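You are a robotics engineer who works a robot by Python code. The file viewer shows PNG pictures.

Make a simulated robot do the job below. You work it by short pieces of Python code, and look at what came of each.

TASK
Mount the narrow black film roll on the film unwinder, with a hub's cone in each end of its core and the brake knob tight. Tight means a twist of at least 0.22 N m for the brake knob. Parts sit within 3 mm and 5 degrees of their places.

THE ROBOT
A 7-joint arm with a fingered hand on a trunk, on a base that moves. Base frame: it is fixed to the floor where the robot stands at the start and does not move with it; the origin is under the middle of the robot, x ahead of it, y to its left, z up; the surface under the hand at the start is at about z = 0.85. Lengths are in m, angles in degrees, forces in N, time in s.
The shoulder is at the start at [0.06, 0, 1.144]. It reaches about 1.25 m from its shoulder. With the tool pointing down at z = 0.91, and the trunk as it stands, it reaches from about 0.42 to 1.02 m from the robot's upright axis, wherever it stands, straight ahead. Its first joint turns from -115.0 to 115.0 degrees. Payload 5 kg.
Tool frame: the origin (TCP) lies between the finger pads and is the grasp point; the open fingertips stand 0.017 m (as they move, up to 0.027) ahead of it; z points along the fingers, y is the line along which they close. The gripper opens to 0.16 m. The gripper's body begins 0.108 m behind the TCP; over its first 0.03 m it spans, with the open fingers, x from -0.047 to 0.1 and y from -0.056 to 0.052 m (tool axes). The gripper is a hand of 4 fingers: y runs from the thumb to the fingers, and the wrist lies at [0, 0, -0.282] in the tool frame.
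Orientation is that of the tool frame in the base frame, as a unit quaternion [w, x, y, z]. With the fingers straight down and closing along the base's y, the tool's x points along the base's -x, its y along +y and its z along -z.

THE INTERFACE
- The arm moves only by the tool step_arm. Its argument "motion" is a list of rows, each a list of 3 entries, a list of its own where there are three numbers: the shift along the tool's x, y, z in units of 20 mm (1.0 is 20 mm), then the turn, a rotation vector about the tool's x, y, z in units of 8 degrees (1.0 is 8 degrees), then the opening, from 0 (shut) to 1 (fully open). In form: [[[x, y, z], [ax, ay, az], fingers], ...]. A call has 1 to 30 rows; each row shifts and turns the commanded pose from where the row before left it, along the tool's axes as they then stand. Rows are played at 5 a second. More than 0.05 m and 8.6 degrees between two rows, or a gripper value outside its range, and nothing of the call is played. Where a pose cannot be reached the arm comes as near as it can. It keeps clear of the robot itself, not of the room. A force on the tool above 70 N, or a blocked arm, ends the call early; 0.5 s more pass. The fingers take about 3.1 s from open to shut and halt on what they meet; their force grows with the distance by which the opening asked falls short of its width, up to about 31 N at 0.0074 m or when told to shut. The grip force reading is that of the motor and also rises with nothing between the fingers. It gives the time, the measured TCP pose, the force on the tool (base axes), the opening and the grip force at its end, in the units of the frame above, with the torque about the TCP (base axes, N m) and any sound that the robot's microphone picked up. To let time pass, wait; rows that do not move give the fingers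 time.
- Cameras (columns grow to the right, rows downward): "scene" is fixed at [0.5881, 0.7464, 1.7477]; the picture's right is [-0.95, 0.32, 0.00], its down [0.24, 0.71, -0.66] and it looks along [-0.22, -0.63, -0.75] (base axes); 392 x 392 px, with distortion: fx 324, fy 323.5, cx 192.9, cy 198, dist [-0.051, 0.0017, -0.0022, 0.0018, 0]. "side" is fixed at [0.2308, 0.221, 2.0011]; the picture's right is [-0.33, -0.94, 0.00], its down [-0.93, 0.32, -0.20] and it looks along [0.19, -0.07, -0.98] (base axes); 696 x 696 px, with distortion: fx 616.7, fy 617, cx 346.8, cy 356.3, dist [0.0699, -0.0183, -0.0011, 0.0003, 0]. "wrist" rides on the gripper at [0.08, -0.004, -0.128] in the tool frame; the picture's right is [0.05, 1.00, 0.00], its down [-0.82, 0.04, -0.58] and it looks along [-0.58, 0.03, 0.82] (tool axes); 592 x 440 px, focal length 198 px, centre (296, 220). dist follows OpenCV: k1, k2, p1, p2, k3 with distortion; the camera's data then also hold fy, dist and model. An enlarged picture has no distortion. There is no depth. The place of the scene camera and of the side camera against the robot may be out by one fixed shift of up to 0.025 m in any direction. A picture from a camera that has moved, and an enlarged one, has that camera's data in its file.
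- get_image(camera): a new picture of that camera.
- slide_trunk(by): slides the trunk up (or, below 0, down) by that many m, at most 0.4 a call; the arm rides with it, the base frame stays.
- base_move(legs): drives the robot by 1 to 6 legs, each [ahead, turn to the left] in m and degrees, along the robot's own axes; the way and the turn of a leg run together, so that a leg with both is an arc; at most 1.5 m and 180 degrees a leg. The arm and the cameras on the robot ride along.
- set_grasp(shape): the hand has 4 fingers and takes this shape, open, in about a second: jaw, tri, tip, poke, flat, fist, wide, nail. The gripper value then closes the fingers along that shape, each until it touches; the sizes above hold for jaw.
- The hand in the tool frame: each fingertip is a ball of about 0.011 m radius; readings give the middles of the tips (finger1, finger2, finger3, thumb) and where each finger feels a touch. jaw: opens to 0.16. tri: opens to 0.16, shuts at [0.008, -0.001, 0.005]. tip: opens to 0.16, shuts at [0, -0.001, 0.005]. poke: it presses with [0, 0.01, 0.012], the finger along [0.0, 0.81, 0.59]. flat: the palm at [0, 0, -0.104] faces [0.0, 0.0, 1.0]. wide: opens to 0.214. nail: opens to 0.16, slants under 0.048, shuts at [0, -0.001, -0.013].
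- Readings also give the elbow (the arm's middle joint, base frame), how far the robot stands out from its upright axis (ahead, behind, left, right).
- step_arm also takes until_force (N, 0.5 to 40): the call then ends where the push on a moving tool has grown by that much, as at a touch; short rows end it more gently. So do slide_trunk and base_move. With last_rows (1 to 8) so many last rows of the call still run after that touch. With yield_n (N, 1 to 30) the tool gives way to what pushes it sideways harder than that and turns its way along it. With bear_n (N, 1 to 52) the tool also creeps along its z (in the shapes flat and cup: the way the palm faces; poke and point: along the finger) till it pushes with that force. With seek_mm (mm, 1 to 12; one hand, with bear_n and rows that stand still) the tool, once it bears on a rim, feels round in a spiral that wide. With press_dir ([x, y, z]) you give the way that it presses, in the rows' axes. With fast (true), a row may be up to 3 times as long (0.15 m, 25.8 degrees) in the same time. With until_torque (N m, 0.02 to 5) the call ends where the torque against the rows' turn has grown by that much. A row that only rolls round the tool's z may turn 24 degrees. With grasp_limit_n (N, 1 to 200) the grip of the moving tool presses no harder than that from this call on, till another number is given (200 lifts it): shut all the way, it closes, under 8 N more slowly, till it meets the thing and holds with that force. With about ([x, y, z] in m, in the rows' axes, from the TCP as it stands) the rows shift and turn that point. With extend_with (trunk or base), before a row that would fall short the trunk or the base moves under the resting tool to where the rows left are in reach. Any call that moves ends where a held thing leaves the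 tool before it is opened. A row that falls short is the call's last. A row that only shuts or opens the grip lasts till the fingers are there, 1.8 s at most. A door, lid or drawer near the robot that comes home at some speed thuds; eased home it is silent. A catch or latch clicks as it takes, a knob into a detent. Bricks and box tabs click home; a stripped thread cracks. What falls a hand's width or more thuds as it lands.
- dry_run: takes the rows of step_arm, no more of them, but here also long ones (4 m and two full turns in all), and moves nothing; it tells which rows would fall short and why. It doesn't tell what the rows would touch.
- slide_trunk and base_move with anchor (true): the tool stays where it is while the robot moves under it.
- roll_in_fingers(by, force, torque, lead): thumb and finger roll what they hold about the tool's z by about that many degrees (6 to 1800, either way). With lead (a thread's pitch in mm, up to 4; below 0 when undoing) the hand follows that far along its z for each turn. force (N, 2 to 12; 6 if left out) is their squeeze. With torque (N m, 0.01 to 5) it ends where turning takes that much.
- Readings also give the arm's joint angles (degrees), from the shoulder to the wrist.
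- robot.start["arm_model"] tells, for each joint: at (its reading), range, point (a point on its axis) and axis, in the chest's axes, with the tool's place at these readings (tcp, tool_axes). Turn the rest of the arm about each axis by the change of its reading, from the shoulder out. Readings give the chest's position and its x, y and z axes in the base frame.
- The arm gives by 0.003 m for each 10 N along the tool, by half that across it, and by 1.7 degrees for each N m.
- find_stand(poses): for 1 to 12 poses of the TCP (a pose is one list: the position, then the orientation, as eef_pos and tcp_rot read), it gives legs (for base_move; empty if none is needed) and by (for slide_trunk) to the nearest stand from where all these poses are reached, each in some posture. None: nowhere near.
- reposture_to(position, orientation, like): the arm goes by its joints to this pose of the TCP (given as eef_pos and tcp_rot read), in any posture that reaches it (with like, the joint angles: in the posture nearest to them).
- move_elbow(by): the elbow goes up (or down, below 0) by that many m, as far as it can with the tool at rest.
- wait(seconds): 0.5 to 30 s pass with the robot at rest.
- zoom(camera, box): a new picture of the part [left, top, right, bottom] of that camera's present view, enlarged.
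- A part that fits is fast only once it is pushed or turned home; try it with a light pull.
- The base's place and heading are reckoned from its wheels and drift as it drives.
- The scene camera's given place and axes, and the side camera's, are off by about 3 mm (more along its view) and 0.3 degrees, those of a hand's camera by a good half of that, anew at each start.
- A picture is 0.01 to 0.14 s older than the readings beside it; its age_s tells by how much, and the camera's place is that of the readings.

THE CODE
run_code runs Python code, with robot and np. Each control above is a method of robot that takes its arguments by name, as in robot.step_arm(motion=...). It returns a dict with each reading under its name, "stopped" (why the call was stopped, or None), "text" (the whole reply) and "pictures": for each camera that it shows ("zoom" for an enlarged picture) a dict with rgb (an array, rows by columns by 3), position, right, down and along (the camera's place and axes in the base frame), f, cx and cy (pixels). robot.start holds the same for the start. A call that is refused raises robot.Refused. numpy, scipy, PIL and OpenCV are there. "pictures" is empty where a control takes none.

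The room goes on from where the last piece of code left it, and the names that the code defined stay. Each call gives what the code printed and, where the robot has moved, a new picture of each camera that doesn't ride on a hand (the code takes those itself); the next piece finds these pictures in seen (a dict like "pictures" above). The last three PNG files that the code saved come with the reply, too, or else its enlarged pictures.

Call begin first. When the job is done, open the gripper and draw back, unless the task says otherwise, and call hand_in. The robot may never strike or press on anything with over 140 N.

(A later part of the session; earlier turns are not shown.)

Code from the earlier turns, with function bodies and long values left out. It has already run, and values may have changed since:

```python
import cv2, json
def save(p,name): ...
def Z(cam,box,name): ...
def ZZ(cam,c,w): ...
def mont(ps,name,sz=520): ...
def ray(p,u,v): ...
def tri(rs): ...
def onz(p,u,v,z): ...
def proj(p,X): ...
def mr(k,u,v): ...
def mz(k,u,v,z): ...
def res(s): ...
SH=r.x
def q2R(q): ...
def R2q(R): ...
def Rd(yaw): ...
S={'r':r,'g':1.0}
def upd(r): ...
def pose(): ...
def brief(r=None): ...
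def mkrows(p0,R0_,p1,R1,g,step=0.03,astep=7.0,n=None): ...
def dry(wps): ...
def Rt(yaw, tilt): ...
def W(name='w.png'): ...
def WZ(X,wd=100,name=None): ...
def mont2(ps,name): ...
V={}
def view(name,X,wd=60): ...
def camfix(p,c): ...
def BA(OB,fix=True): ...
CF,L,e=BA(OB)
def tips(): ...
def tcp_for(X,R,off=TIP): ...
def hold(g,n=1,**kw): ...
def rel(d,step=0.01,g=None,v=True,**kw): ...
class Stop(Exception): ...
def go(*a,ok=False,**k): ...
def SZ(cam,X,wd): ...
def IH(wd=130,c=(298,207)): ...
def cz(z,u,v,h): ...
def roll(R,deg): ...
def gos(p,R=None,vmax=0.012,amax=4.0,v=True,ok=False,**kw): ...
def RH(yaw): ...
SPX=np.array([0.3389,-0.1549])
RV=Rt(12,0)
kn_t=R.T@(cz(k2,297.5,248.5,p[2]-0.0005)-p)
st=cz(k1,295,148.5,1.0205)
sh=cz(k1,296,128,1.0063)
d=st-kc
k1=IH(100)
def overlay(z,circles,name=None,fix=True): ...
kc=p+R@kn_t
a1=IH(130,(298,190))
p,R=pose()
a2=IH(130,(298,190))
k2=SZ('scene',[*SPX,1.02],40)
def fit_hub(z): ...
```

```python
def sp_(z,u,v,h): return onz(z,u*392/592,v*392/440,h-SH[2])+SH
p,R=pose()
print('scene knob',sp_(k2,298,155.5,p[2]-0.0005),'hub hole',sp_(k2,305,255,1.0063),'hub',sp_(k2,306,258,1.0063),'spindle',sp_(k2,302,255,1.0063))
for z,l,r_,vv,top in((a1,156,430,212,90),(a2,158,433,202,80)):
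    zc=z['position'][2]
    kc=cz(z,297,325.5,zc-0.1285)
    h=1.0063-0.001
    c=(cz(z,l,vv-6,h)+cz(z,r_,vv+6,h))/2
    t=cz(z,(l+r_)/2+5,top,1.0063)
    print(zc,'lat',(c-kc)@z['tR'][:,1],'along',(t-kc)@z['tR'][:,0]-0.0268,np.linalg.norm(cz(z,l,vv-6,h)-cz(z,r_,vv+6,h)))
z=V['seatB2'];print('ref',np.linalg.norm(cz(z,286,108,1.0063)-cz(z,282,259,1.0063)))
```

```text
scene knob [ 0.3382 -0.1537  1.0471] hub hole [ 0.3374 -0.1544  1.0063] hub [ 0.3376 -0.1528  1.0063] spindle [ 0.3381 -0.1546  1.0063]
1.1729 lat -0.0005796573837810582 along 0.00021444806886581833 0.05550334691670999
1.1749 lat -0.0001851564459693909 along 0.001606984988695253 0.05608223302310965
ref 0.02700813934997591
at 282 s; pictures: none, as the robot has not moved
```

```python
rel([0.0,0.0009,-0.001],v=False)
a3=IH(130,(298,190))
r=rel([0,0,-0.014],step=0.0007,until_force=2)
r=upd(robot.wait(seconds=1));brief()
a4=IH(130,(298,190));k2=SZ('scene',[*SPX,1.02],34)
mont2([a3,a4,k2],'m1.png')
```

```text
{'clock': 283.9, 'eef_pos': [0.3385, -0.1539, 1.0422], 'tcp_rot': [0.002, 0.628, 0.778, 0.002], 'force': [0.3, -0.1, 0.4], 'torque': [0.04, 0.03, 0.02], 'opening': 0.0342, 'grasp_force': 8.3, 'stopped': "stopped in row 7: the force on the tool changed by as much as was asked; the commanded pose now lies on the row's line, as far along as the tool got"}
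    fingertips: [[0.03, 0.0954, 0.0039], [0.0005, 0.0286, 0.0065], [-0.0294, 0.0955, 0.004], [-0.0009, -0.0291, 0.0038]]
    touch: [-, [-0.0002, 0.0201, 0.0062], -, [0.0001, -0.0191, 0.0042]]
    joint angles: [-46.9, 30.0, -80.4, 128.7, 38.6, 52.6, -70.1]
    joints allow a turn about the tool's z of: [270.0, -130.0]
    stopped in row 7: the force on the tool changed by as much as was asked; the commanded pose now lies on the row's line, as far along as the tool got
{'clock': 284.9, 'eef_pos': [0.3385, -0.1539, 1.0422], 'tcp_rot': [0.002, 0.628, 0.778, 0.002], 'force': [0.8, 0.8, 0.0], 'torque': [0.0, 0.01, -0.03], 'opening': 0.0342, 'grasp_force': 8.1, 'stopped': None}
    mean force: [-0.16, -0.23, 0.45]
    fingertips: [[0.03, 0.0954, 0.0039], [0.0005, 0.0286, 0.0065], [-0.0294, 0.0955, 0.004], [-0.0009, -0.0291, 0.0038]]
    touch: [-, [0.0001, 0.0203, 0.0066], -, [0.0, -0.0183, 0.004]]
    joint angles: [-46.9, 30.0, -80.4, 128.7, 38.6, 52.6, -70.1]
at 285 s; pictures: scene, side, m1.png
```

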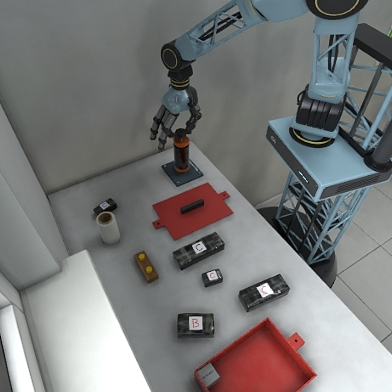

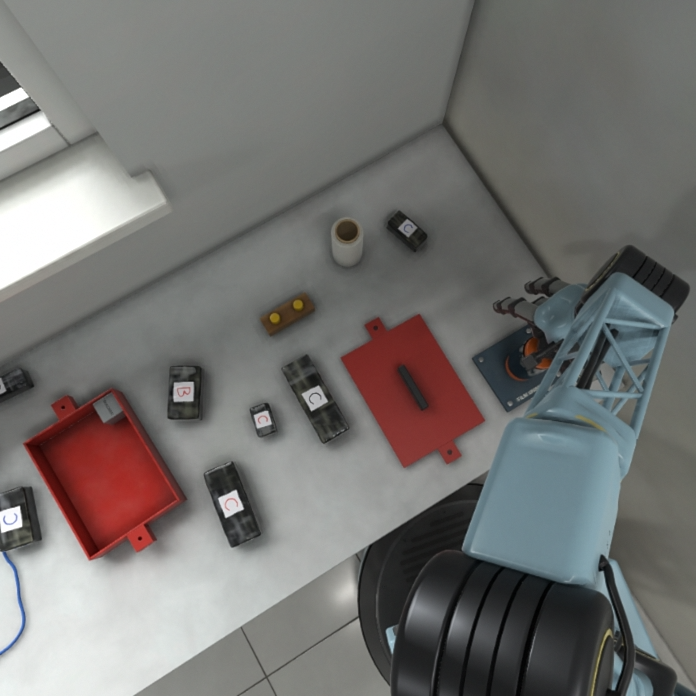

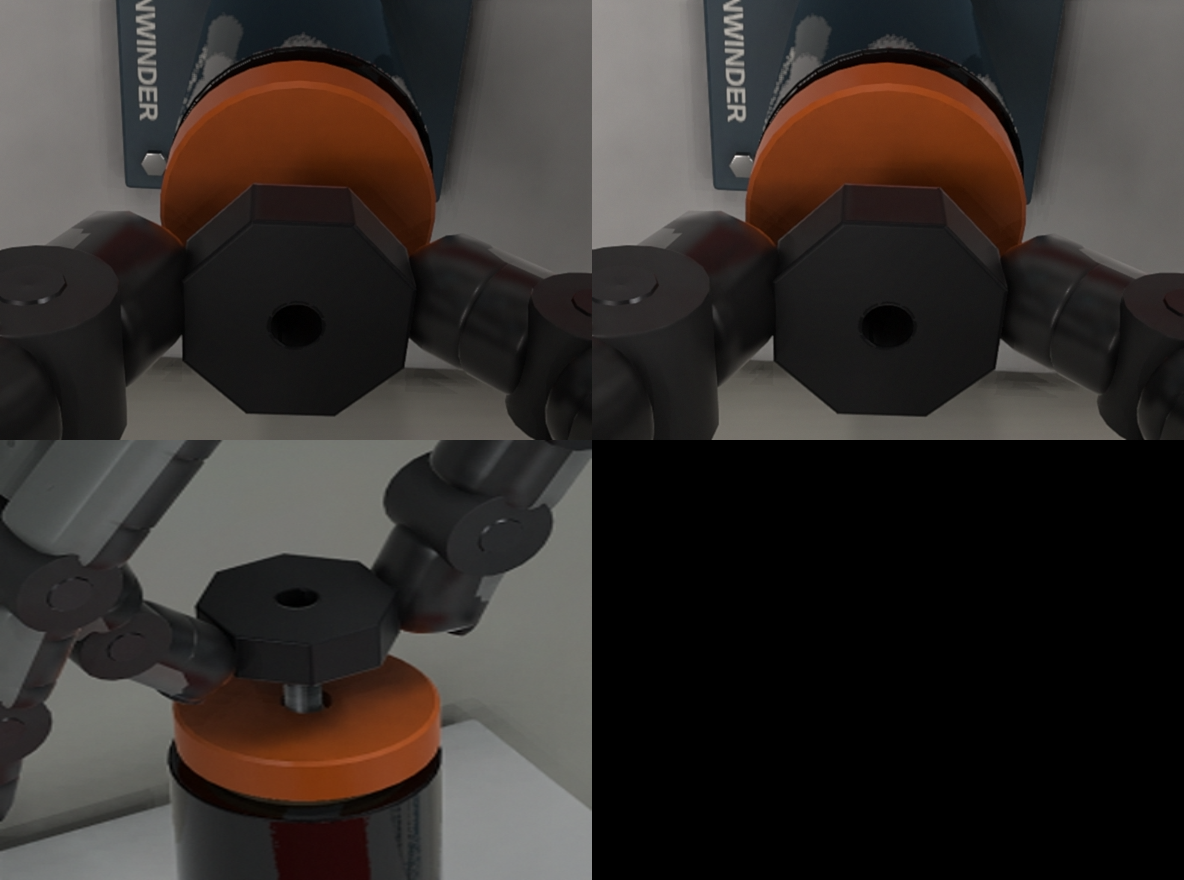

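```python
def rows(n,d=(0,0,0),a=(0,0,0)): return [[[float(x)/0.02 for x in d],[float(x)/8 for x in a],float(S['g'])] for _ in range(n)]
def st(m,**kw):
    r=upd(robot.step_arm(motion=m,**kw))
    ex=[l for l in r['text'].split('\n') if not any(l.startswith(k) for k in ['clock','eef_pos','tcp_rot','force:','torque:','opening','grasp_force','chest','stands','robot x','trunk','shape','elbow','finger','joint','touch'])]
    print(r['eef_pos'],'F',r['force'],'T',r['torque'],'op',r['opening'],r['grasp_force'],ex)
    return r
st(rows(2),grasp_limit_n=12)
st(rows(6),bear_n=3)
for d in [(0.0015,0,0),(-0.003,0,0),(0.0015,0,0),(0,0.0015,0),(0,-0.003,0),(0,0.0015,0)]:
    st(rows(2,np.array(d)/2)+rows(5),bear_n=3)
a4=IH(130,(298,190));k2=SZ('scene',[*SPX,1.02],34)
mont2([a4,k2],'m1.png')
```

```text
[0.3385, -0.1539, 1.0422] F [-0.6, 0.4, 0.7] T [-0.01, 0.0, -0.04] op 0.0338 12.0 ['mean force: [-0.06, 0.2, 0.42]']
[0.3385, -0.1539, 1.042] F [-0.8, 1.0, 2.4] T [-0.01, 0.01, 0.0] op 0.0336 12.1 ['mean force: [0.16, -0.17, 2.18]']
[0.3379, -0.1522, 1.0363] F [-0.4, 0.2, 0.1] T [0.01, 0.0, -0.01] op 0.0335 12.2 ['mean force: [0.02, 0.16, -0.48]']
[0.3388, -0.1516, 1.0347] F [-0.8, 6.3, 0.9] T [0.04, 0.01, 0.04] op 0.033 12.0 ['mean force: [-0.78, 6.49, 2.73]']
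[0.3386, -0.1513, 1.0345] F [0.4, 2.7, 2.5] T [0.04, -0.01, 0.03] op 0.033 12.5 ['mean force: [0.65, 2.71, 2.8]']
[0.339, -0.1513, 1.0345] F [-2.1, 2.3, 3.2] T [-0.01, -0.01, 0.03] op 0.0329 11.9 ['mean force: [-2.04, 2.11, 2.73]']
[0.3387, -0.1525, 1.0336] F [3.3, 4.4, 2.9] T [0.04, -0.04, 0.04] op 0.0327 12.1 ['mean force: [3.14, 4.1, 2.31]']
[0.3389, -0.1524, 1.0336] F [0.2, 2.4, 2.2] T [0.03, 0.02, 0.01] op 0.0327 11.9 ['mean force: [-1.23, 3.31, 2.56]']
at 297 s; pictures: scene, side, m1.png
```

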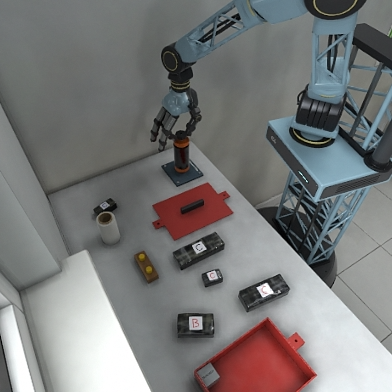

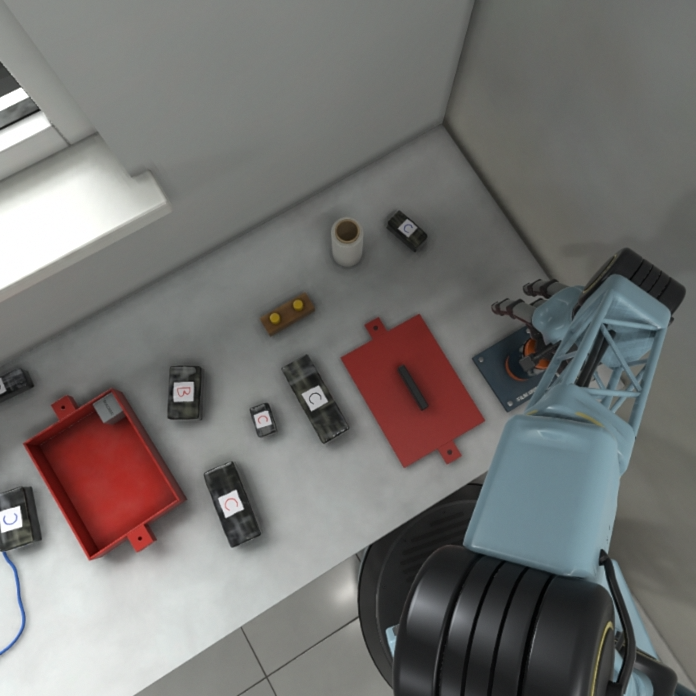

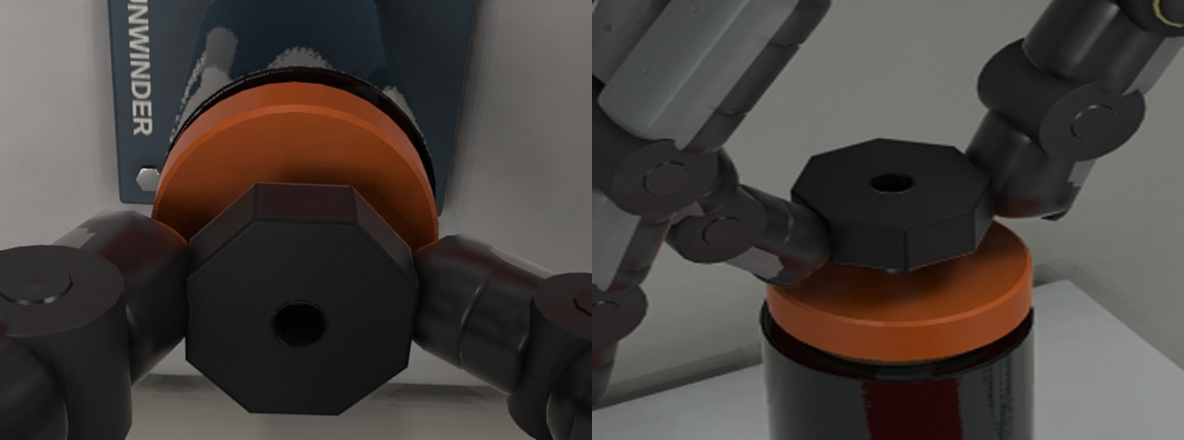

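```python
st(rows(1,(0.0008,-0.0001,0))+rows(5),bear_n=2.5)
z_start=pose()[0][2]
b0=SZ('scene',[*SPX,1.02],34);w0=IH(130)
r=upd(robot.roll_in_fingers(by=360,lead=1.25,torque=0.2,force=6));brief()
b1=SZ('scene',[*SPX,1.02],34);w1=IH(130)
mont2([w0,b0,w1,b1],'m1.png')
```

```text
[0.339, -0.1522, 1.0336] F [-0.4, 0.1, 2.0] T [0.01, 0.01, 0.04] op 0.0326 11.8 ['mean force: [-0.24, 0.45, 2.21]']
{'clock': 320.1, 'eef_pos': [0.3387, -0.1548, 1.0331], 'tcp_rot': [-0.001, 0.774, -0.634, 0.001], 'force': [-0.3, 0.3, 0.8], 'torque': [0.02, 0.0, 0.02], 'opening': 0.0459, 'grasp_force': 0.1, 'stopped': None}
    mean force: [-0.01, 0.33, -0.11]
    fingertips: [[0.0297, 0.124, -0.015], [-0.0004, 0.0323, 0.0073], [-0.0309, 0.1244, -0.015], [0.0003, -0.036, 0.004]]
    joint angles: [-48.0, 45.9, -89.7, 129.0, 53.3, 63.9, 96.4]
    fingers rolled: 360.0
    strokes: 3
at 320 s; pictures: scene, side, m1.png
```

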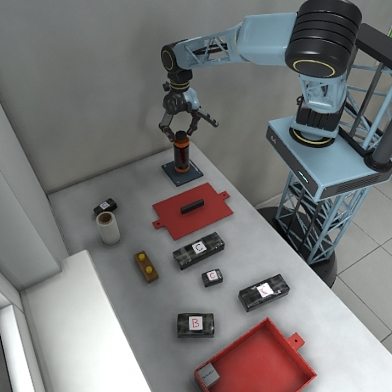

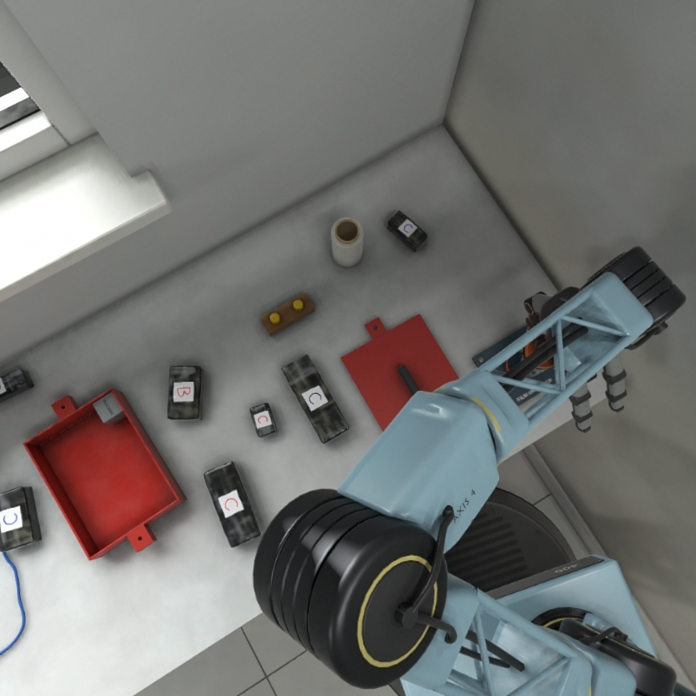

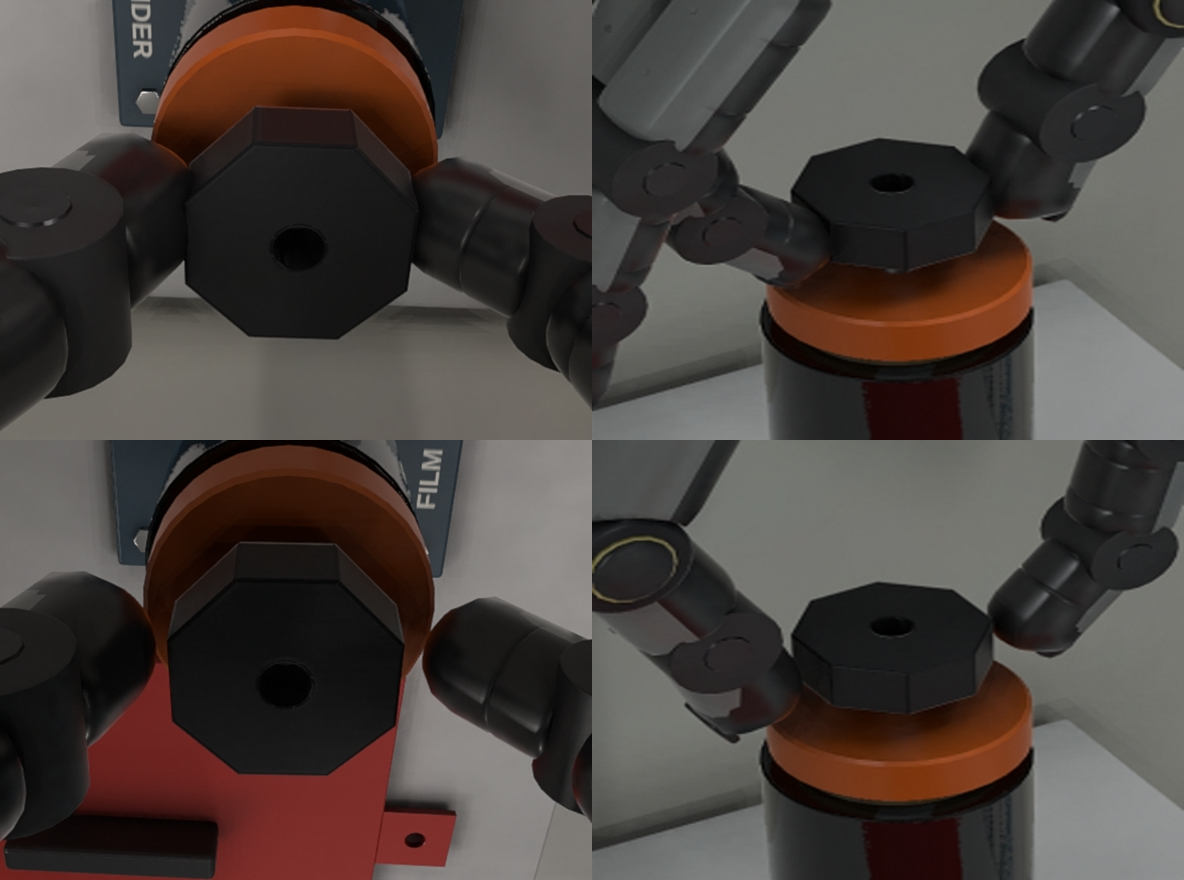

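```python
S['g']=0.36
hold(0.36,2)
rel([0,0,0.05],step=0.012,v=False)
upd(robot.set_grasp(shape='jaw'));hold(0.3,2)
p,R=pose()
go(p,Rt(-168,0),astep=8,v=False);go(p,Rt(-78,0),astep=8,v=False);go([0.339,-0.154,p[2]],Rt(12,0),astep=8)
print(S['r']['elbow'])
upd(robot.set_grasp(shape='tip'));hold(0.36,1);hold(0.36,2)
w1=IH(130,(298,190));b1=SZ('scene',[*SPX,1.02],34)
mont2([w1,b1],'m1.png')
```

```text
{'clock': 321.1, 'eef_pos': [0.3387, -0.1547, 1.0331], 'tcp_rot': [-0.001, 0.774, -0.634, 0.001], 'force': [-0.7, 0.3, -0.8], 'torque': [0.0, -0.05, 0.0], 'opening': 0.0564, 'grasp_force': 0.1, 'stopped': None}
    mean force: [0.06, 0.03, 0.12]
    fingertips: [[0.0297, 0.124, -0.015], [0.0004, 0.0382, 0.0076], [-0.0309, 0.1244, -0.015], [0.0002, -0.0407, 0.0048]]
    joint angles: [-48.0, 45.9, -89.7, 129.0, 53.4, 63.9, 96.4]
    joints allow a turn about the tool's z of: [90.0, -310.0]
{'clock': 326.5, 'eef_pos': [0.34, -0.1552, 1.0827], 'tcp_rot': [-0.001, 0.774, -0.634, 0.001], 'force': [0.1, 0.0, 0.2], 'torque': [-0.01, 0.0, -0.02], 'opening': 0.0481, 'grasp_force': 0.1, 'stopped': None}
    mean force: [-0.2, -0.02, 0.14]
    fingertips: [[0.0298, 0.0347, 0.0065], [-0.0001, 0.0351, 0.006], [-0.0293, 0.0331, 0.0063], [-0.0003, -0.0375, 0.0041]]
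    joint angles: [-51.3, 44.2, -95.7, 126.3, 48.5, 68.4, 99.4]
    joints allow a turn about the tool's z of: [90.0, -310.0]
{'clock': 335.1, 'eef_pos': [0.3384, -0.1564, 1.084], 'tcp_rot': [0.001, -0.106, 0.994, -0.001], 'force': [0.6, 0.2, -0.2], 'torque': [0.01, 0.02, 0.01], 'opening': 0.0481, 'grasp_force': 0.1, 'stopped': None}
    fingertips: [[0.0298, 0.0347, 0.0065], [-0.0001, 0.0351, 0.006], [-0.0293, 0.0331, 0.0063], [-0.0003, -0.0375, 0.0041]]
    joint angles: [-22.4, 7.3, -44.5, 126.3, 6.7, 48.4, -128.6]
    joints allow a turn about the tool's z of: [360.0, -40.0]
[0.0002, 0.0075, 1.6369]
{'clock': 338.9, 'eef_pos': [0.3382, -0.1566, 1.0843], 'tcp_rot': [0.001, -0.105, 0.994, -0.002], 'force': [-0.7, -1.0, 0.2], 'torque': [-0.01, 0.0, 0.0], 'opening': 0.0566, 'grasp_force': 0.1, 'stopped': None}
    mean force: [0.0, 0.24, 0.09]
    fingertips: [[0.0301, 0.1245, -0.0156], [0.0002, 0.0379, 0.0056], [-0.0304, 0.1249, -0.0149], [0.0004, -0.0421, 0.0038]]
    joint angles: [-22.4, 7.3, -44.6, 126.3, 6.7, 48.5, -128.4]
    joints allow a turn about the tool's z of: [360.0, -40.0]
{'clock': 339.3, 'eef_pos': [0.3382, -0.1565, 1.0843], 'tcp_rot': [0.001, -0.105, 0.994, -0.002], 'force': [0.5, 0.1, 0.0], 'torque': [0.0, -0.02, 0.02], 'opening': 0.0574, 'grasp_force': 0.2, 'stopped': None}
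    mean force: [0.12, 0.05, 0.2]
    fingertips: [[0.0296, 0.1252, -0.0147], [0.0, 0.0392, 0.006], [-0.0304, 0.1249, -0.0149], [0.0004, -0.0421, 0.0038]]
    joint angles: [-22.4, 7.3, -44.6, 126.3, 6.7, 48.5, -128.4]
    joints allow a turn about the tool's z of: [360.0, -40.0]
at 339 s; pictures: scene, side, m1.png
```

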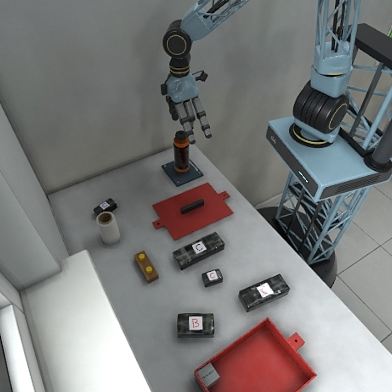

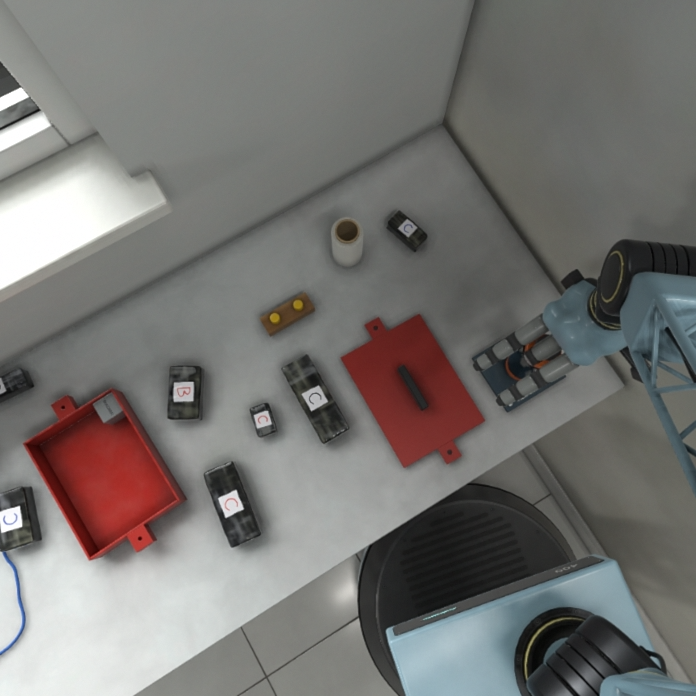

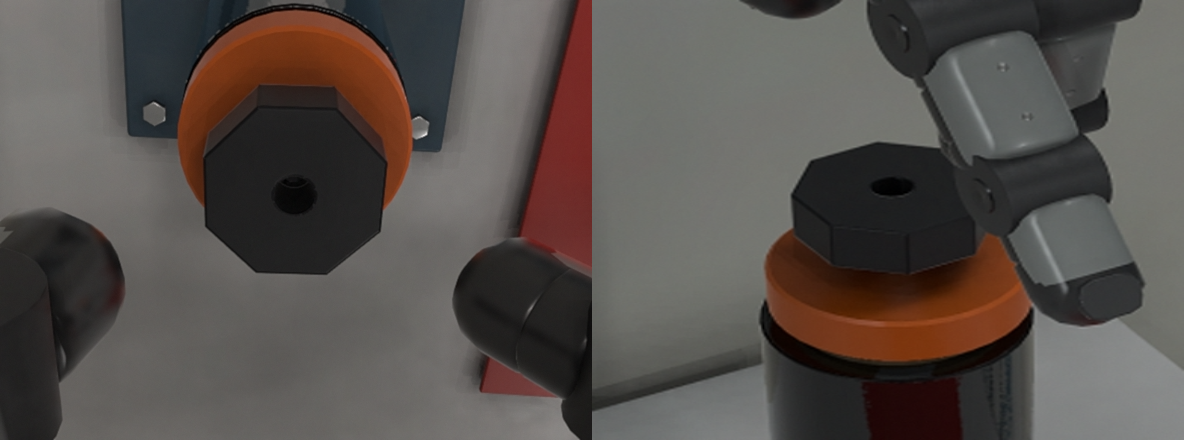

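```python
p,R=pose()
print(cz(w1,294.5,195,1.0322))
gos([0.3390,-0.1552,1.033],RV,vmax=0.008,v=False)
w0=IH(130)
S['g']=0.0;st(rows(4),grasp_limit_n=10)
w1=IH(130)
st(rows(9,(0,0,0.00047/9),(0,0,15))+rows(2),until_torque=0.12)
w2=IH(130);b1=SZ('scene',[*SPX,1.02],34)
mont2([w0,w1,w2,b1],'m1.png')
```

```text
[ 0.3394 -0.156   1.0322]
[0.3385, -0.1534, 1.0328] F [-0.2, -1.2, 0.1] T [0.03, 0.03, -0.01] op 0.0344 10.2 ['mean force: [0.05, -0.45, -0.12]']
[0.3396, -0.1538, 1.032] F [4.8, 0.6, 0.9] T [-0.03, -0.07, 0.05] op 0.0344 10.2 ['mean force: [2.97, 0.81, 0.07]']
at 347 s; pictures: scene, side, m1.png
```

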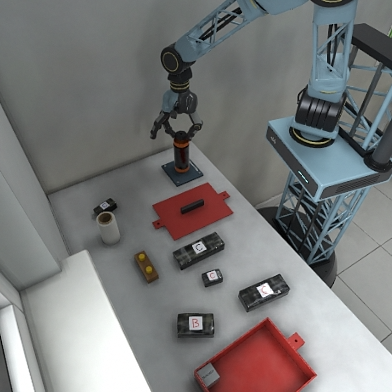

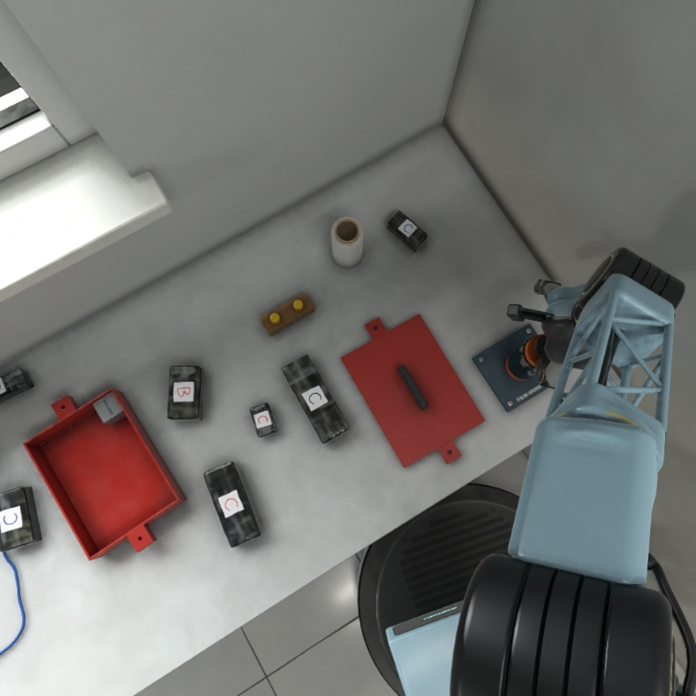

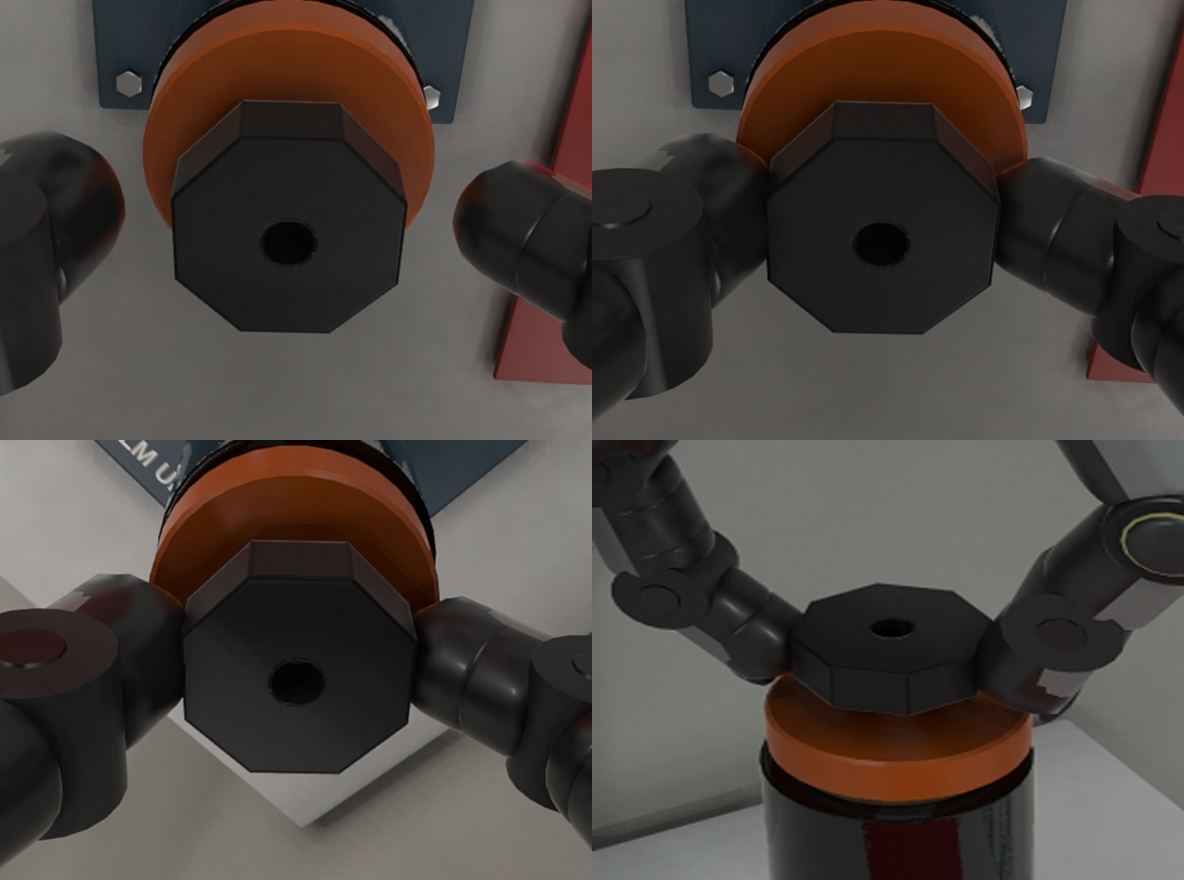

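```python
def yaw_now():
    R=pose()[1];return np.degrees(np.arctan2(-R[1,0],-R[0,0]))
def stroke(tq=0.12):
    S['g']=0.34;st(rows(2))
    r=st(rows(6,(0,0,0),(0,0,-22.5))+rows(1))
    if r['stopped']: raise Stop(r['stopped'])
    S['g']=0.0;st(rows(4),grasp_limit_n=10)
    r=st(rows(9,(0,0,0.00047/9),(0,0,15))+rows(2),until_torque=tq)
    print('yaw',round(yaw_now(),1),r['joint angles'])
    return r
ims=[]
for i in range(6):
    r=stroke()
    if r['stopped']:break
w2=IH(130);b1=SZ('scene',[*SPX,1.02],34)
mont2([w2,b1],'m1.png')
```

```text
[0.338, -0.154, 1.0325] F [-0.1, -0.7, 0.0] T [-0.03, -0.04, 0.01] op 0.0541 0.0 ['mean force: [1.04, 0.39, 0.13]']
[0.3397, -0.1545, 1.031] F [-0.3, 0.5, -0.2] T [0.01, 0.0, 0.0] op 0.0539 0.1 []
[0.3398, -0.1546, 1.0307] F [0.4, 0.1, 0.3] T [0.01, 0.03, 0.03] op 0.0337 10.0 ['mean force: [-0.05, 0.06, 0.07]']
[0.3407, -0.1536, 1.03] F [3.6, 3.2, 0.1] T [-0.07, -0.08, 0.03] op 0.034 10.0 ['mean force: [2.4, 2.63, 0.1]']
yaw -123.3 [-42.8, 25.8, -73.5, 129.0, 34.2, 48.7, -20.0]
[0.3408, -0.1535, 1.0298] F [0.5, -0.7, -0.1] T [0.02, 0.01, 0.01] op 0.0535 0.0 ['mean force: [0.34, 0.17, 0.31]']
[0.3385, -0.1552, 1.0317] F [0.6, 0.2, 0.7] T [-0.01, -0.03, -0.03] op 0.0538 0.1 []
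[0.3399, -0.153, 1.0303] F [-0.8, 0.6, -0.8] T [0.04, 0.03, 0.0] op 0.0333 10.1 ['mean force: [0.08, -0.02, 0.17]']
[0.341, -0.1545, 1.0299] F [2.8, 1.5, 0.1] T [0.0, -0.06, 0.03] op 0.0331 9.7 ['mean force: [3.66, 1.15, 0.37]']
yaw -123.2 [-42.5, 25.3, -72.8, 129.1, 33.8, 48.0, -19.4]
[0.339, -0.1534, 1.0299] F [0.5, -0.4, 0.1] T [-0.03, -0.01, 0.0] op 0.0541 0.2 ['mean force: [1.04, 0.38, 0.29]']
[0.3387, -0.1528, 1.03] F [-1.2, -0.5, 0.7] T [0.03, -0.01, -0.05] op 0.0541 0.1 []
[0.3396, -0.1539, 1.0289] F [0.4, -0.6, -0.3] T [0.02, -0.01, 0.02] op 0.0343 9.9 ['mean force: [0.27, -0.52, 0.18]']
[0.3407, -0.1531, 1.0301] F [1.5, -0.4, 0.7] T [-0.06, -0.04, 0.06] op 0.0337 10.0 ['mean force: [1.58, 0.29, 0.14]']
yaw -123.3 [-42.1, 24.9, -72.2, 129.1, 33.4, 47.8, -19.1]
[0.3379, -0.1538, 1.0294] F [-0.4, 0.2, -0.1] T [0.0, 0.02, 0.0] op 0.055 0.0 ['mean force: [0.68, 0.13, 0.18]']
[0.3378, -0.1535, 1.0293] F [-0.1, 0.0, -0.3] T [-0.03, 0.0, -0.01] op 0.0554 0.2 []
[0.3382, -0.1538, 1.0289] F [0.4, -1.4, -0.1] T [0.01, 0.04, -0.01] op 0.0346 10.1 ['mean force: [0.24, -0.95, 0.07]']
[0.339, -0.1525, 1.029] F [2.5, 3.1, 1.0] T [-0.05, -0.07, 0.05] op 0.0337 10.2 ['mean force: [4.09, 2.38, 0.26]']
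yaw -123.3 [-41.6, 24.6, -71.6, 129.1, 33.0, 47.7, -18.6]
[0.3391, -0.1523, 1.029] F [-0.5, -1.3, 0.2] T [0.01, 0.01, -0.02] op 0.054 0.1 ['mean force: [0.43, 0.19, 0.17]']
[0.3391, -0.155, 1.0282] F [-0.4, -0.2, -0.4] T [0.0, 0.0, 0.0] op 0.054 0.0 []
[0.3393, -0.1549, 1.0279] F [-0.9, 0.0, -0.8] T [-0.01, 0.04, 0.0] op 0.0338 9.5 ['mean force: [0.11, -0.08, 0.14]']
[0.34, -0.1528, 1.0277] F [3.4, 3.3, -1.4] T [-0.01, -0.05, 0.07] op 0.0339 9.6 ['mean force: [3.32, 2.71, -0.13]']
yaw -123.5 [-41.4, 23.9, -70.7, 129.3, 31.9, 46.6, -17.2]
[0.34, -0.1527, 1.0276] F [-0.3, 0.6, 0.2] T [-0.01, 0.0, -0.01] op 0.0534 0.1 ['mean force: [0.13, 0.33, 0.16]']
[0.3385, -0.1537, 1.0265] F [0.2, -0.4, -0.9] T [-0.03, -0.01, -0.01] op 0.0535 0.0 []
[0.3384, -0.1541, 1.0265] F [-1.1, -0.2, 0.3] T [0.14, 0.05, 0.03] op 0.0337 10.3 ['mean force: [-0.03, -0.07, 0.14]']
[0.3396, -0.154, 1.0264] F [2.6, 1.6, 0.2] T [-0.08, -0.22, 0.02] op 0.0331 9.9 ['mean force: [3.56, 1.82, 0.33]']
yaw -123.3 [-40.3, 23.3, -69.4, 129.4, 31.2, 46.2, -16.8]
at 397 s; pictures: scene, side, m1.png
```

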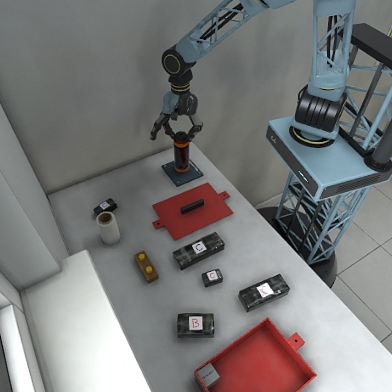

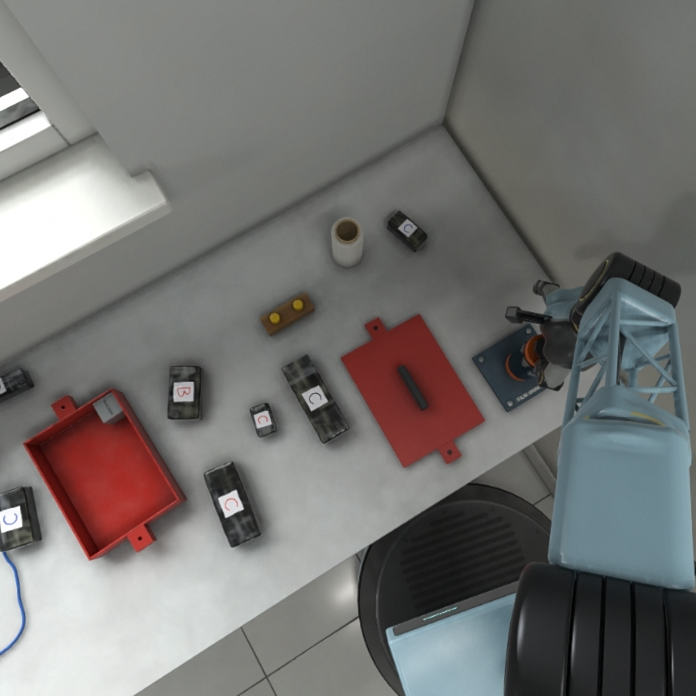

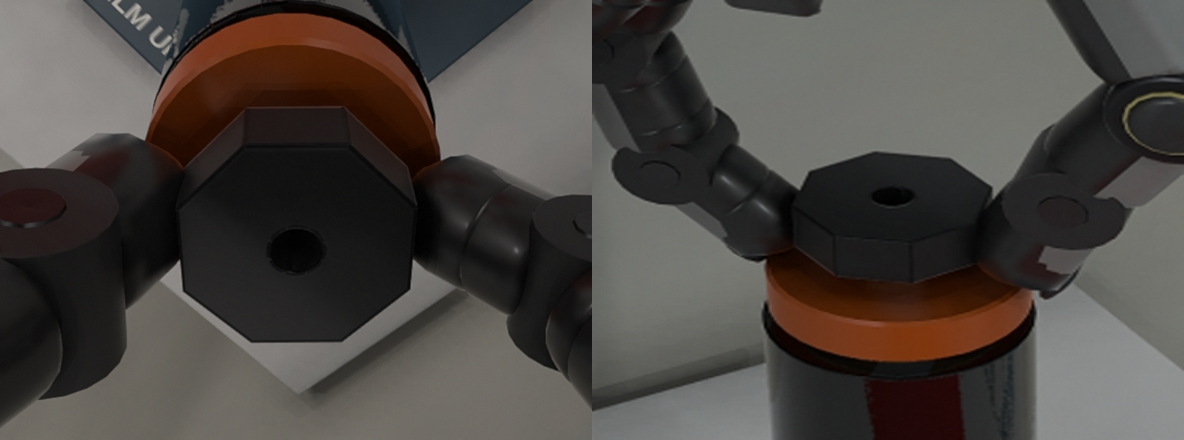

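```python
def stroke(zt,tq=0.12,back=135,fw=135):
    S['g']=0.34;st(rows(2))
    dz=pose()[0][2]-zt
    r=st(rows(1,(0,0,dz))+rows(6,(0,0,0),(0,0,-back/6))+rows(1))
    if r['stopped']: raise Stop(r['stopped'])
    S['g']=0.0;st(rows(4),grasp_limit_n=10)
    r=st(rows(9,(0,0,0.0003/9),(0,0,fw/9))+rows(2),until_torque=tq)
    print('yaw',round(yaw_now(),1))
    return r
for i in range(4):
    r=stroke(1.0302-0.0005*i)
    if r['stopped']:break
w2=IH(130);b1=SZ('scene',[*SPX,1.02],34)
mont2([w2,b1],'m1.png')
```

```text
[0.3372, -0.1537, 1.0262] F [0.5, 0.0, -0.3] T [0.03, 0.01, 0.01] op 0.0535 0.1 ['mean force: [0.8, 0.59, -0.11]']
[0.3374, -0.1532, 1.032] F [-0.4, -0.6, -0.8] T [0.01, -0.05, 0.01] op 0.0534 0.1 []
[0.3376, -0.1535, 1.0318] F [0.3, 1.5, 0.8] T [0.04, 0.03, 0.05] op 0.034 9.4 ['mean force: [-0.23, 0.34, -0.03]']
[0.3392, -0.1525, 1.0305] F [4.7, 2.2, 0.0] T [-0.03, -0.09, 0.03] op 0.0337 10.2 ['mean force: [3.8, 1.86, 0.08]']
yaw -123.1
[0.3394, -0.1525, 1.0303] F [0.0, -0.2, 0.8] T [-0.01, -0.04, -0.03] op 0.0553 0.0 ['mean force: [0.36, 0.38, 0.07]']
[0.3383, -0.154, 1.0295] F [0.0, 0.9, -0.4] T [-0.02, -0.07, 0.0] op 0.0549 0.2 []
[0.3382, -0.1543, 1.0294] F [-0.4, -0.7, 0.3] T [-0.02, 0.0, 0.02] op 0.0347 9.4 ['mean force: [-0.04, -0.78, 0.04]']
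[0.3383, -0.1538, 1.0297] F [-2.1, -1.6, -0.5] T [-0.04, -0.02, -0.05] op 0.034 10.0 ['stopped in row 10: the torque grew by the amount asked; the commanded pose is now the measured one']
yaw -112.0
at 415 s; pictures: scene, side, m1.png
```

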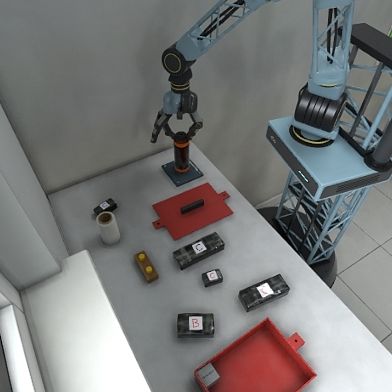

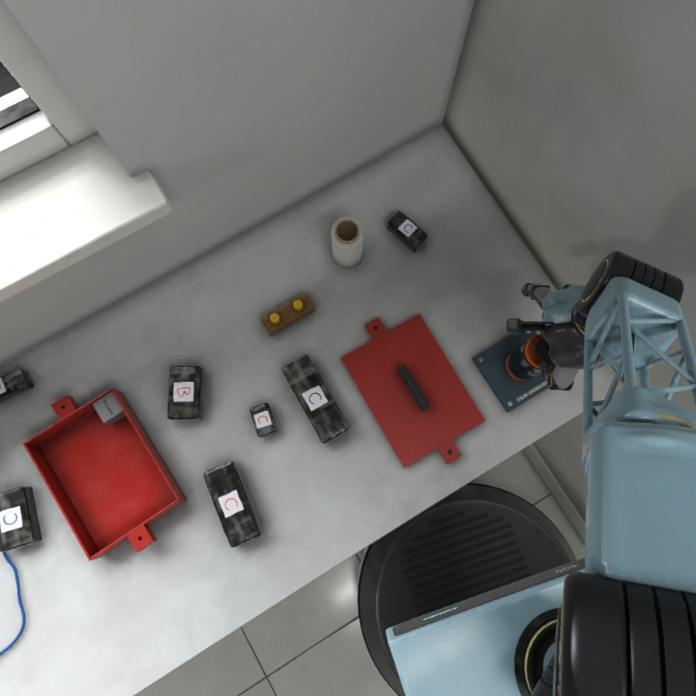

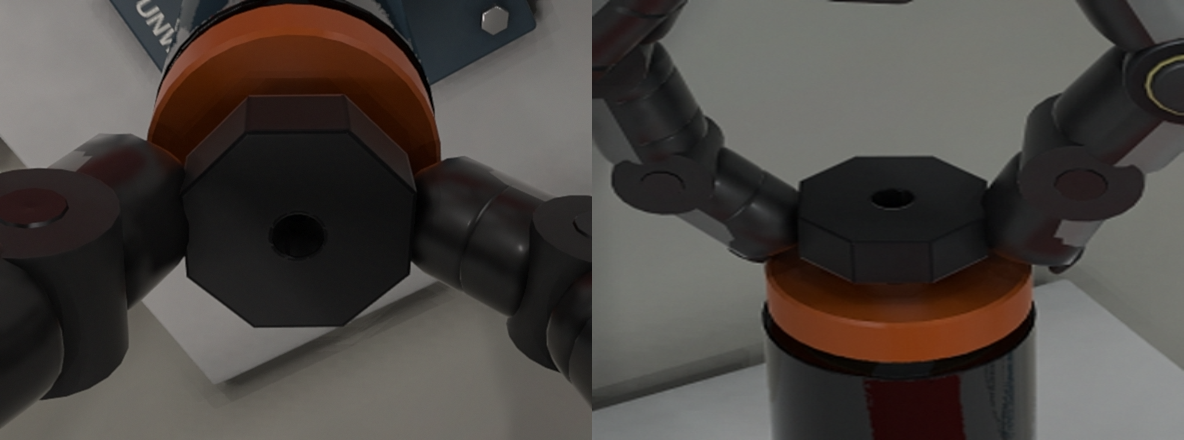

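```python
def Tz(n=6):
    T=[];F=[]
    for _ in range(n):
        r=upd(robot.wait(seconds=0.5));T.append(r['torque']);F.append(r['force'])
    return np.mean(T,0),np.mean(F,0)
S['g']=0.34;st(rows(2))
T0,F0=Tz(8);print('open',T0,F0)
dz=pose()[0][2]-1.0285
st(rows(1,(0,0,dz))+rows(6,(0,0,0),(0,0,-22.5))+rows(1))
T0,F0=Tz(8);print('open',T0,F0)
S['g']=0.0;st(rows(4),grasp_limit_n=18)
print('grip',*Tz())
for i in range(6):
    r=st(rows(3,a=(0,0,4)),until_torque=0.25)
    T,F=Tz(5);print('  yaw %.1f'%yaw_now(),T,F)
    if T[2]>0.15 or r['stopped']:break
w2=IH(130);b1=SZ('scene',[*SPX,1.02],34)
mont2([w2,b1],'m1.png')
```

```text
[0.3382, -0.1541, 1.0297] F [-0.2, 0.2, 0.0] T [-0.02, -0.01, 0.02] op 0.0537 0.0 ['mean force: [0.24, 0.21, 0.08]']
open [0.0013 0.005  0.    ] [-0.0375  0.0375 -0.025 ]
[0.339, -0.1541, 1.0286] F [0.3, -0.3, 0.0] T [-0.01, -0.03, 0.0] op 0.0536 0.1 []
open [ 0.0063 -0.0075  0.0037] [-0.375  -0.2125  0.1   ]
[0.3384, -0.1544, 1.0293] F [-0.1, -0.1, -1.1] T [-0.01, 0.01, 0.03] op 0.0302 17.9 ['mean force: [0.13, -0.12, 0.09]']
grip [0.0217 0.0117 0.0317] [-0.1    -0.1167 -0.4   ]
[0.3385, -0.1544, 1.0292] F [-0.3, -0.5, -1.0] T [0.01, 0.01, 0.11] op 0.0303 18.4 ['stopped in row 3: the torque grew by the amount asked; the commanded pose is now the measured one']
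  yaw 18.5 [0.002 0.012 0.136] [-0.04 -0.28  0.36]
at 436 s; pictures: scene, side, m1.png
```

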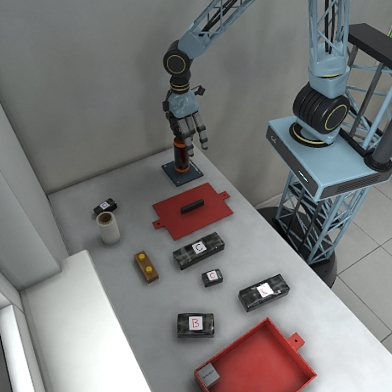

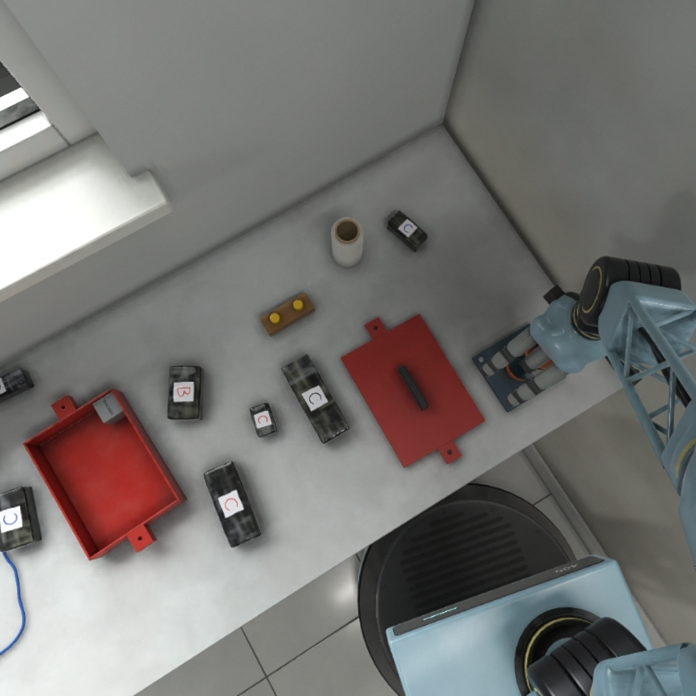

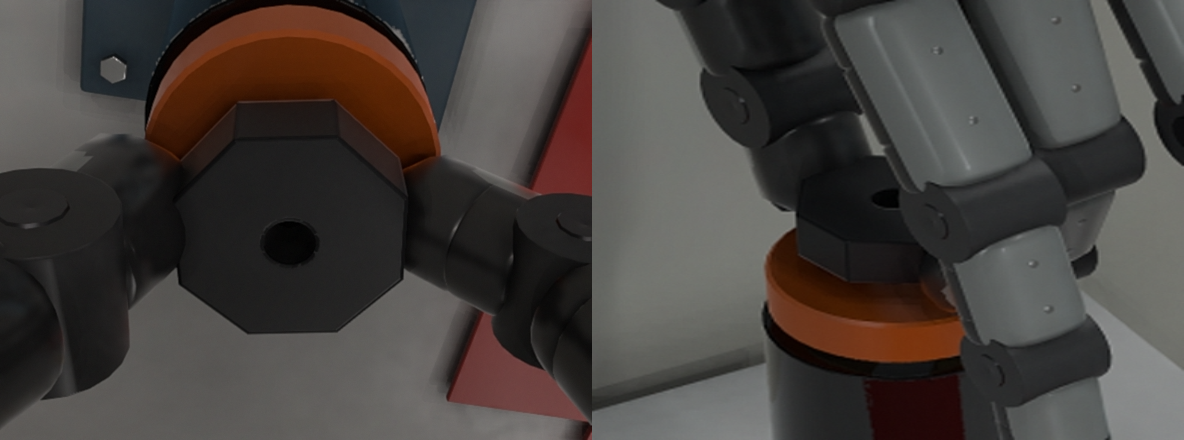

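```python
for i in range(14):
    r=st(rows(1,a=(0,0,1.5))+rows(1))
    T,F=Tz(4);print('  yaw %.1f'%yaw_now(),T,F)
    if T[2]>0.33 or r['stopped']:break
T,F=Tz(8);print('steady',T,F);brief()
w2=IH(130);b1=SZ('scene',[*SPX,1.02],34)
mont2([w2,b1],'m1.png')
```

```text
[0.3385, -0.1543, 1.0292] F [0.3, -0.2, 0.3] T [0.01, 0.03, 0.28] op 0.0303 18.2 []
  yaw 17.4 [ 0.0025 -0.01    0.2775] [-0.225 -0.3    0.475]
[0.3386, -0.1543, 1.0292] F [0.1, 0.7, 0.6] T [0.01, 0.02, 0.36] op 0.0303 18.4 []
  yaw 16.0 [0.01   0.025  0.3625] [-0.175 -0.35   0.125]
steady [-0.0025  0.0188  0.3387] [-0.0375 -0.225   0.075 ]
{'clock': 445.2, 'eef_pos': [0.3386, -0.1545, 1.029], 'tcp_rot': [0.002, -0.139, 0.99, 0.002], 'force': [-0.2, -0.3, -0.5], 'torque': [0.07, 0.04, 0.34], 'opening': 0.0312, 'grasp_force': 17.8, 'stopped': None}
    mean force: [-0.05, -0.79, -0.11]
    fingertips: [[0.03, 0.0956, 0.0043], [0.0, 0.0247, 0.0051], [-0.0302, 0.095, 0.0048], [-0.0002, -0.028, 0.004]]
    touch: [-, [-0.0008, 0.0192, 0.0055], -, [0.0012, -0.0205, 0.0035]]
    joint angles: [-12.7, 12.2, -35.3, 129.2, 11.1, 41.3, -136.4]
at 445 s; pictures: scene, side, m1.png
```

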